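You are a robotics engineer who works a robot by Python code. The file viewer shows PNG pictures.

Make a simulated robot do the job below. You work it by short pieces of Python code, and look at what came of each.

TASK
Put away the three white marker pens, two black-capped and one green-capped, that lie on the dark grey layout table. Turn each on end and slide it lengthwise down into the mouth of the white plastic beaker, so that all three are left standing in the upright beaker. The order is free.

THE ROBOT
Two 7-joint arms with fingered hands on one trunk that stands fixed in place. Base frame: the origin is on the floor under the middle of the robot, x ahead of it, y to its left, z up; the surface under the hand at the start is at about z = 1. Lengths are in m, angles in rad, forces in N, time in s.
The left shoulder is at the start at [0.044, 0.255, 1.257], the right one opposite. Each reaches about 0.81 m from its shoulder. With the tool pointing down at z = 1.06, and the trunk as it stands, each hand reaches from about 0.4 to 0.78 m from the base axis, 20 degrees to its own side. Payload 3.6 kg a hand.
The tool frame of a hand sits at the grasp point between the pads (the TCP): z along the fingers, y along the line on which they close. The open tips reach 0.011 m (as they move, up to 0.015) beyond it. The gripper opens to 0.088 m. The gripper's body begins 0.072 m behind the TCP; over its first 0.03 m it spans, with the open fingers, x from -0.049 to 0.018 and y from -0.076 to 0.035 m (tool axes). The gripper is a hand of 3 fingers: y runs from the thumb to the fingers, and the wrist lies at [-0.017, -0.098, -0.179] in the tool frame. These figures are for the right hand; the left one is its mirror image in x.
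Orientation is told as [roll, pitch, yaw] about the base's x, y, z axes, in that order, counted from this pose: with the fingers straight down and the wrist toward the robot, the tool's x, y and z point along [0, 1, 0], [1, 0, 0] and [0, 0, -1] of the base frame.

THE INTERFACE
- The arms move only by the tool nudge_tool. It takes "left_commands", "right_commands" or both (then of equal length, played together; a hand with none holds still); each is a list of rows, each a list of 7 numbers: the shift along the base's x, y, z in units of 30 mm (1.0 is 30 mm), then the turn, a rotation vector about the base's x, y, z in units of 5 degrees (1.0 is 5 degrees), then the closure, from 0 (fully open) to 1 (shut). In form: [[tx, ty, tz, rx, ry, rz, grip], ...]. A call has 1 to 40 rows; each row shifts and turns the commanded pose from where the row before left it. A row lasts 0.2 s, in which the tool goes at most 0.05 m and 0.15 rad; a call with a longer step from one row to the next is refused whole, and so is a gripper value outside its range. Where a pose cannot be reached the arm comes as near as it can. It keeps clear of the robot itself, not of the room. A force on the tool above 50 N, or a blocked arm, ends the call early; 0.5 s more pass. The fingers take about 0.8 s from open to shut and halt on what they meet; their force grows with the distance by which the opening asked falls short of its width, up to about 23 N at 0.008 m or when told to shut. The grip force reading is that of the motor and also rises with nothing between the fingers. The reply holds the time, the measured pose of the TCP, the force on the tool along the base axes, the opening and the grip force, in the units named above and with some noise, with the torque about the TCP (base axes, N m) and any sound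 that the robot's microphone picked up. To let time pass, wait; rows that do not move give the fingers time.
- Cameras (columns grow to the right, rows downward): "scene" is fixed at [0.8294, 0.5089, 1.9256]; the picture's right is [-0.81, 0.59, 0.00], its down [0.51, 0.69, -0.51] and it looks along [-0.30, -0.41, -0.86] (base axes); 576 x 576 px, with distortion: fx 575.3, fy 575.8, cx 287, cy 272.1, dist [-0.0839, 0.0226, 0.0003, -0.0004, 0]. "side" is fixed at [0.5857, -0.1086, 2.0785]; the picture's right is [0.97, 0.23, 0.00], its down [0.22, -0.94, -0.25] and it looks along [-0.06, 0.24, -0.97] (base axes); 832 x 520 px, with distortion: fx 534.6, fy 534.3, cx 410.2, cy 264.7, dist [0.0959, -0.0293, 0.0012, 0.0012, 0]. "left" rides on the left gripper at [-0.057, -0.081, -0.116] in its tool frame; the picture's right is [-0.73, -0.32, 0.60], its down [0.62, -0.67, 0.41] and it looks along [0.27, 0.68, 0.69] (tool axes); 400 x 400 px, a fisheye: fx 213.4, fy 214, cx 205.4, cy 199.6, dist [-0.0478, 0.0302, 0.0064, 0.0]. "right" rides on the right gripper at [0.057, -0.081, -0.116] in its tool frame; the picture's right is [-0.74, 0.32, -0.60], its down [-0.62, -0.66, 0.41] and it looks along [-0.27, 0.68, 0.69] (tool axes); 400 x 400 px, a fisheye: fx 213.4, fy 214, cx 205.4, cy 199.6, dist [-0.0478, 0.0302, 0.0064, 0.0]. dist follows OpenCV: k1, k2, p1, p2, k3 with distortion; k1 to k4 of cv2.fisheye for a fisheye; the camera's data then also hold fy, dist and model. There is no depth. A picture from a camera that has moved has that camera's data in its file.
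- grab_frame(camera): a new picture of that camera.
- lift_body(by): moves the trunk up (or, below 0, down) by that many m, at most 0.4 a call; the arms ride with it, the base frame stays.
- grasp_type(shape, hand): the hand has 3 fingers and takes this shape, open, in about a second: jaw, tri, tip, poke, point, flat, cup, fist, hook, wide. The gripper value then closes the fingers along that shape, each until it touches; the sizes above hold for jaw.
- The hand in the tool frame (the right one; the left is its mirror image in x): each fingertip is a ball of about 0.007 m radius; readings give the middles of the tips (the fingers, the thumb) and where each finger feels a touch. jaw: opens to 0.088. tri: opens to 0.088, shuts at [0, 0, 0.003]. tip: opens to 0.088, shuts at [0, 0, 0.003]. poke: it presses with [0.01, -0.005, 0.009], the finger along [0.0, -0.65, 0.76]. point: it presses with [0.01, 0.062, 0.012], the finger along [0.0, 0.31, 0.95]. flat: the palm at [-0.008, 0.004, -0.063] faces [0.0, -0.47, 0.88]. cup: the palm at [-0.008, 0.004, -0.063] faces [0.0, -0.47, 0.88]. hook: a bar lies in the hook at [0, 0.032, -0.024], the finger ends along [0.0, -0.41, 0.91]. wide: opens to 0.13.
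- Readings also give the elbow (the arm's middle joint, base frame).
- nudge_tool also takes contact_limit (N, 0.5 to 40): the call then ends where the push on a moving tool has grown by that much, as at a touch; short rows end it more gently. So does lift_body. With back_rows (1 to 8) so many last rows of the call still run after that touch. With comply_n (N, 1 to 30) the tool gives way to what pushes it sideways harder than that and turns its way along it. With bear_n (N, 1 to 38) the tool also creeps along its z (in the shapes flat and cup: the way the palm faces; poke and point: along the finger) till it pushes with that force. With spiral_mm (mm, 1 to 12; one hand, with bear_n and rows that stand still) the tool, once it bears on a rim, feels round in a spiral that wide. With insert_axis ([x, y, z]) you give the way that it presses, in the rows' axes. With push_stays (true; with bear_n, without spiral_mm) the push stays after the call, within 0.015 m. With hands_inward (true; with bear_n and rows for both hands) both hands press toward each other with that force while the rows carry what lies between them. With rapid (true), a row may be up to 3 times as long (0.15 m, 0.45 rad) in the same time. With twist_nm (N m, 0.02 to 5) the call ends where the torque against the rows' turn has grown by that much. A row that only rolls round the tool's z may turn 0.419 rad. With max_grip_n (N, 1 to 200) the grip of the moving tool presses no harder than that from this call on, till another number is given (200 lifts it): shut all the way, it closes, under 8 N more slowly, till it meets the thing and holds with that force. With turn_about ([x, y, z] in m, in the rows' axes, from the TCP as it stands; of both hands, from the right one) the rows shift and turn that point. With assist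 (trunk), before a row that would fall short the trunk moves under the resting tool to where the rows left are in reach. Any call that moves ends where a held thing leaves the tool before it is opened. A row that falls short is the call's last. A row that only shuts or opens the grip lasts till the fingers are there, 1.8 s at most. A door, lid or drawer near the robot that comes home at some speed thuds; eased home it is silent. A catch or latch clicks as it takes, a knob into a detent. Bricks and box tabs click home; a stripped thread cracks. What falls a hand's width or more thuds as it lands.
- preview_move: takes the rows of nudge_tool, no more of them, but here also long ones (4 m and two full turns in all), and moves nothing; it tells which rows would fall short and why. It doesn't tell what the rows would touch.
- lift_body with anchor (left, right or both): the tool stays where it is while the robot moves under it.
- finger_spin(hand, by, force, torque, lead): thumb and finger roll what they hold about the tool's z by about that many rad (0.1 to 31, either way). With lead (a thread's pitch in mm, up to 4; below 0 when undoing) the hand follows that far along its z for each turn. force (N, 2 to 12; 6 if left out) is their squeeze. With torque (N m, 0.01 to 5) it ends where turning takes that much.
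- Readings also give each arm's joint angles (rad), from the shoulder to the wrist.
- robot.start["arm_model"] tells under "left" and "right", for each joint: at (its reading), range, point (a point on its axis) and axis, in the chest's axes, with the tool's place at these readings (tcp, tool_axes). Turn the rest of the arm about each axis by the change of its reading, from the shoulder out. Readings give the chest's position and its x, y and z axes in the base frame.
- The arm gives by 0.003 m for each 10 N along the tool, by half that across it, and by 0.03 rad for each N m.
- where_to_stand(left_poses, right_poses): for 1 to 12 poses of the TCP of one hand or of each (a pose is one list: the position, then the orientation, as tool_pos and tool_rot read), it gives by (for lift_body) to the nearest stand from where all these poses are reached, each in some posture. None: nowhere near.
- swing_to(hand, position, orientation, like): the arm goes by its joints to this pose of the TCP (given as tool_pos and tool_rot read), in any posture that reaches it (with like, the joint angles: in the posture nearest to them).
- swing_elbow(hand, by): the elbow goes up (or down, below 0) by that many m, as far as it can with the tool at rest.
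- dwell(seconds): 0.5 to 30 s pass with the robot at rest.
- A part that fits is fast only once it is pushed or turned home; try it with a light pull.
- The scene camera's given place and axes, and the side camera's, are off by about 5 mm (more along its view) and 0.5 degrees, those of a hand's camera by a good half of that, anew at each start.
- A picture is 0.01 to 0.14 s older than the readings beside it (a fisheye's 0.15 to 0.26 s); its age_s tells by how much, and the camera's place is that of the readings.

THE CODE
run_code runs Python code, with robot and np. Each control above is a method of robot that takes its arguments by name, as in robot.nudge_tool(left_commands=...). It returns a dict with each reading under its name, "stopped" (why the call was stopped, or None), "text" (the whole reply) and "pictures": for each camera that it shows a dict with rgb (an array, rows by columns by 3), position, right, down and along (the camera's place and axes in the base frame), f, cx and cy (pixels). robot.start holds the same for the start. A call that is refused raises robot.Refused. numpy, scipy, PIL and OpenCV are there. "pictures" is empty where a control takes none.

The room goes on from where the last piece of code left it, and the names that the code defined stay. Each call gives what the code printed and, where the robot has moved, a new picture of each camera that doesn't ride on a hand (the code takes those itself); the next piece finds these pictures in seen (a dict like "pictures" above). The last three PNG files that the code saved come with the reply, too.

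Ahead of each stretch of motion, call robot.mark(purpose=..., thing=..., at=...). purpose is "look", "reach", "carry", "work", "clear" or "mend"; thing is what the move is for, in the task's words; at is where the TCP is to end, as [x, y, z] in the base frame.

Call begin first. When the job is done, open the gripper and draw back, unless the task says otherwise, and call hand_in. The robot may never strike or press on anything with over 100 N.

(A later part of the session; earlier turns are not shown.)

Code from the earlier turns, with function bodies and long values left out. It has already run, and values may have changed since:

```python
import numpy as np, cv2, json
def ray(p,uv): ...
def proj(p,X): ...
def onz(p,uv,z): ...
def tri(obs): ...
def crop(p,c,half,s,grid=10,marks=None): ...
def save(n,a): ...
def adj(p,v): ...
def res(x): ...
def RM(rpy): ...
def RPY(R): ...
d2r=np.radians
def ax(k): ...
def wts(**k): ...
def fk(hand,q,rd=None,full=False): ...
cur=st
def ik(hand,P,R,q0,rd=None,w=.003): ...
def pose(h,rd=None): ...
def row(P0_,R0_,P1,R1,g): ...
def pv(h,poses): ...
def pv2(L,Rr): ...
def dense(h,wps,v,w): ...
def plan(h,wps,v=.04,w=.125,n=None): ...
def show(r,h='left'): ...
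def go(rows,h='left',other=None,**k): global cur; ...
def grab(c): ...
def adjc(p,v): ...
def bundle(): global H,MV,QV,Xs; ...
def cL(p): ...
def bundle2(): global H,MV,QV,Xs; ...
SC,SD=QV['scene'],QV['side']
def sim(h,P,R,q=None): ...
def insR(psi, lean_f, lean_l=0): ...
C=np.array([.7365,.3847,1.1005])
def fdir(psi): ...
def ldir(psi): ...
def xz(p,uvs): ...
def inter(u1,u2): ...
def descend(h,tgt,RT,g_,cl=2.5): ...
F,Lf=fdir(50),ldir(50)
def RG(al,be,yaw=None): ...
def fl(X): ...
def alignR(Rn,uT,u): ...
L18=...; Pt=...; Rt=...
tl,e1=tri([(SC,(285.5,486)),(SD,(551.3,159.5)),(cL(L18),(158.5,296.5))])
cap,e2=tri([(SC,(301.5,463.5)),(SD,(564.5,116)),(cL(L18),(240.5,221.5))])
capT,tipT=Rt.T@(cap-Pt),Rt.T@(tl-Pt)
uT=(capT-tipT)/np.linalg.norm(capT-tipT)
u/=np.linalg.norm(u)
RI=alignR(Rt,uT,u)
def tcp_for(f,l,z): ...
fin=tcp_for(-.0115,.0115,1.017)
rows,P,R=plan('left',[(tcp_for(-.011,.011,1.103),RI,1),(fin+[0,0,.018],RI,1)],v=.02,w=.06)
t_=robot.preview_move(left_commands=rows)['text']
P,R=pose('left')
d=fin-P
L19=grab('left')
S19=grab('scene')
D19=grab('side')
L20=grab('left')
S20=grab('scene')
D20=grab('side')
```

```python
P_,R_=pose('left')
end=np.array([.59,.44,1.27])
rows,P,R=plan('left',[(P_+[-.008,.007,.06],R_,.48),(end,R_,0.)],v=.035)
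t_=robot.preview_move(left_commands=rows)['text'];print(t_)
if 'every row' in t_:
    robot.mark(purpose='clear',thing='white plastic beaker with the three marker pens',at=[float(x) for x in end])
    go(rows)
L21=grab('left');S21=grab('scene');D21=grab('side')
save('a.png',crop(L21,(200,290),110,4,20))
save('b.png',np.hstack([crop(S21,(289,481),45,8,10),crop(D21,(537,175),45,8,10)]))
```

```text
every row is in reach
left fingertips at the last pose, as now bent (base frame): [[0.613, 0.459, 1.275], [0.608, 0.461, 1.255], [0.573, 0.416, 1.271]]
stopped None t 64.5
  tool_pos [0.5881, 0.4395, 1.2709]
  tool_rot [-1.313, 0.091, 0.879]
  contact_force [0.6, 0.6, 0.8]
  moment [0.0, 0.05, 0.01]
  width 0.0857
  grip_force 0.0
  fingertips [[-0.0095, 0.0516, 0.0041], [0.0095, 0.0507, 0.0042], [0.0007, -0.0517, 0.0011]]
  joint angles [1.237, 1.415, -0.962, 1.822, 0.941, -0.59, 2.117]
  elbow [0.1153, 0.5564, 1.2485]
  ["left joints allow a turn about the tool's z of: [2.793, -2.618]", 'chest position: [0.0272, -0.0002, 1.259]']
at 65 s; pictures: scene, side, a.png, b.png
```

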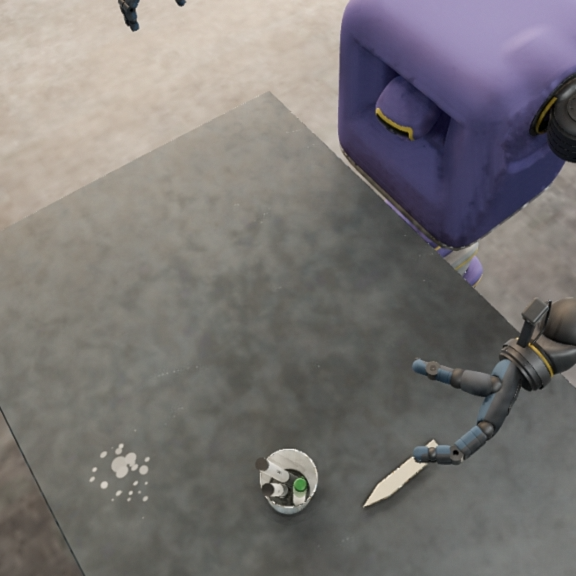

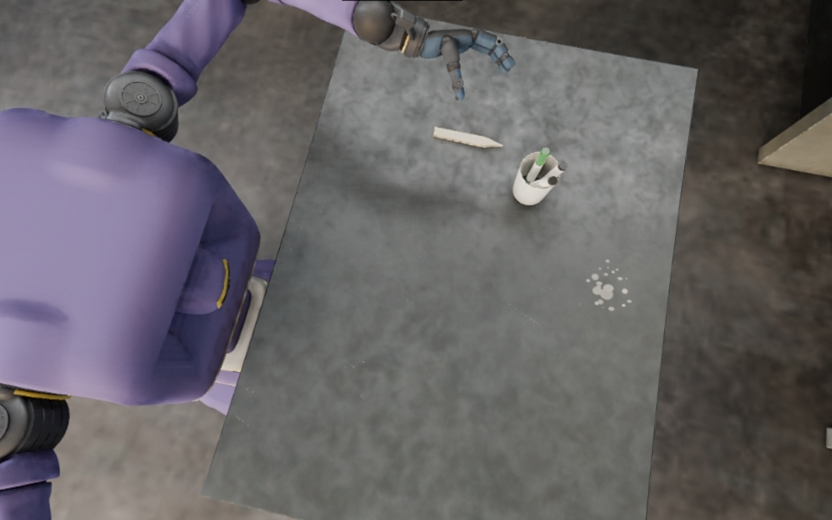

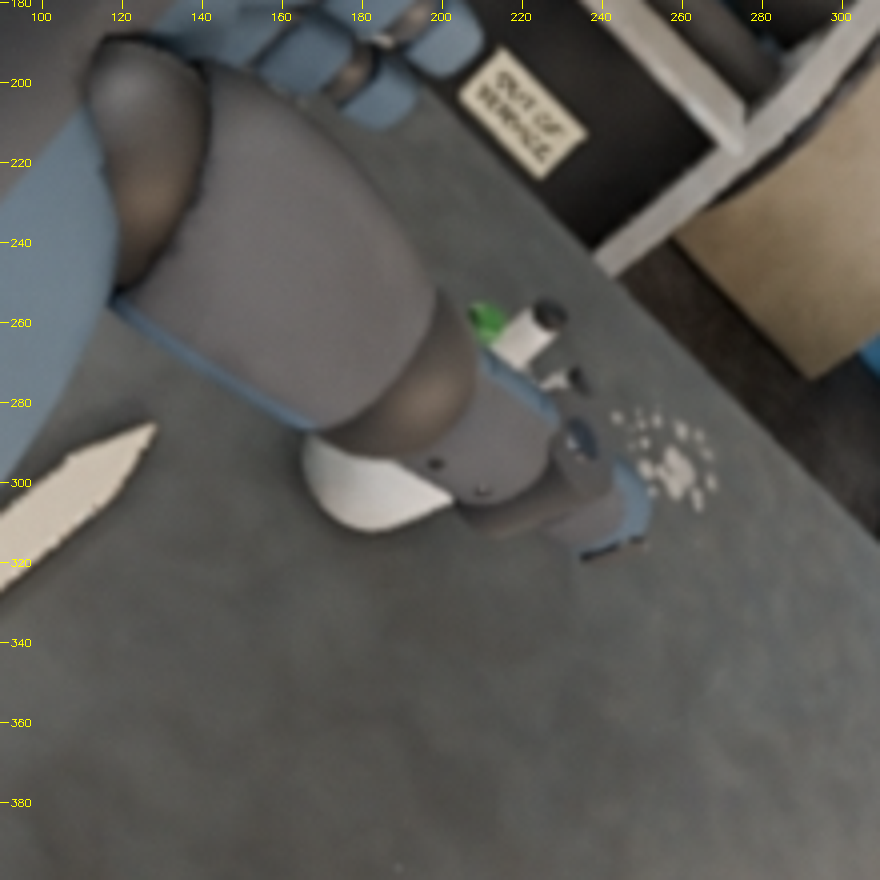

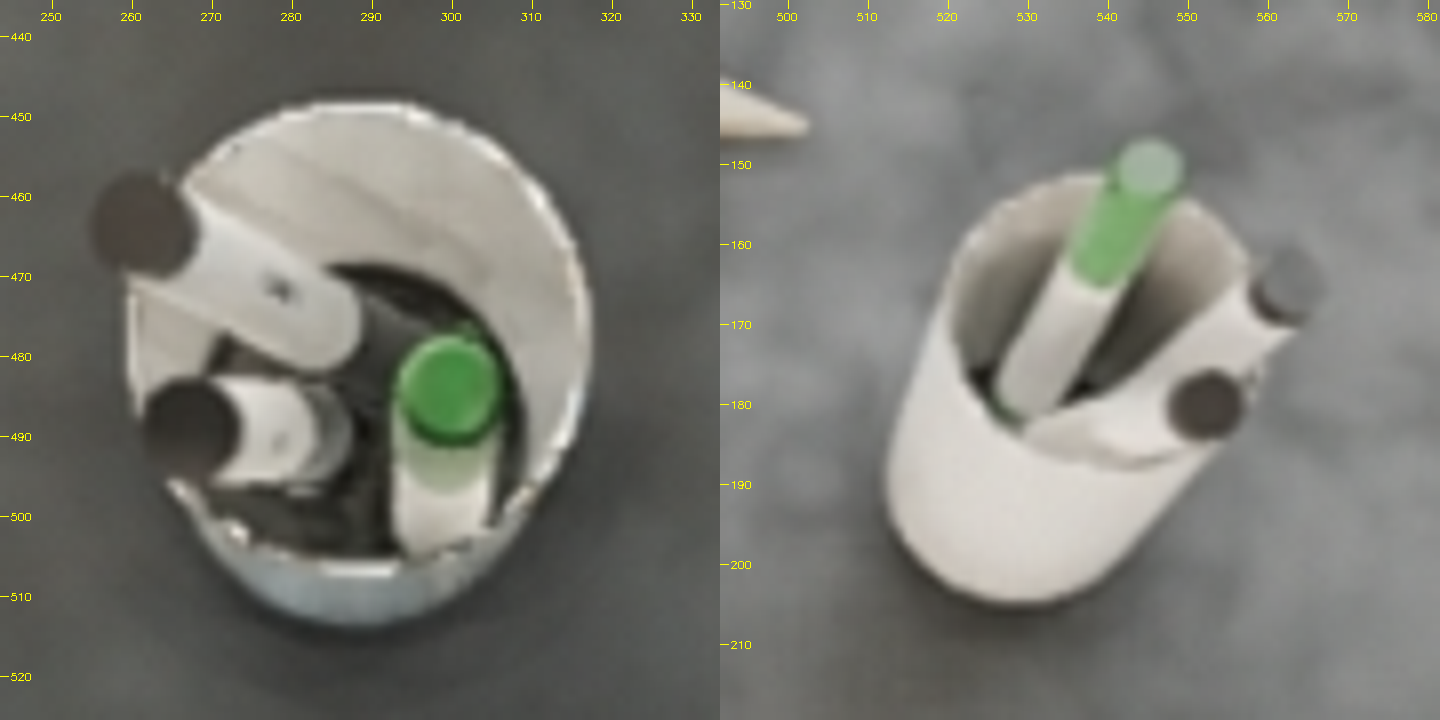

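```python
for n,u1,u2 in[('black1',(267.3,489),(562.5,165)),('black2',(261.5,463.5),(552,180.3)),('green',(299.7,483.5),(545.2,150.5))]:
    print(n,fl(tri([(SC,u1),(SD,u2)])[0]))
```

```text
black1 [0.0259 0.0231 1.1361]
black2 [ 0.0368 -0.0103  1.1309]
green [-0.016   0.0142  1.1404]
at 65 s; pictures: none, as the robot has not moved
```

Request:
hand_in()

```text
Handed in.
```

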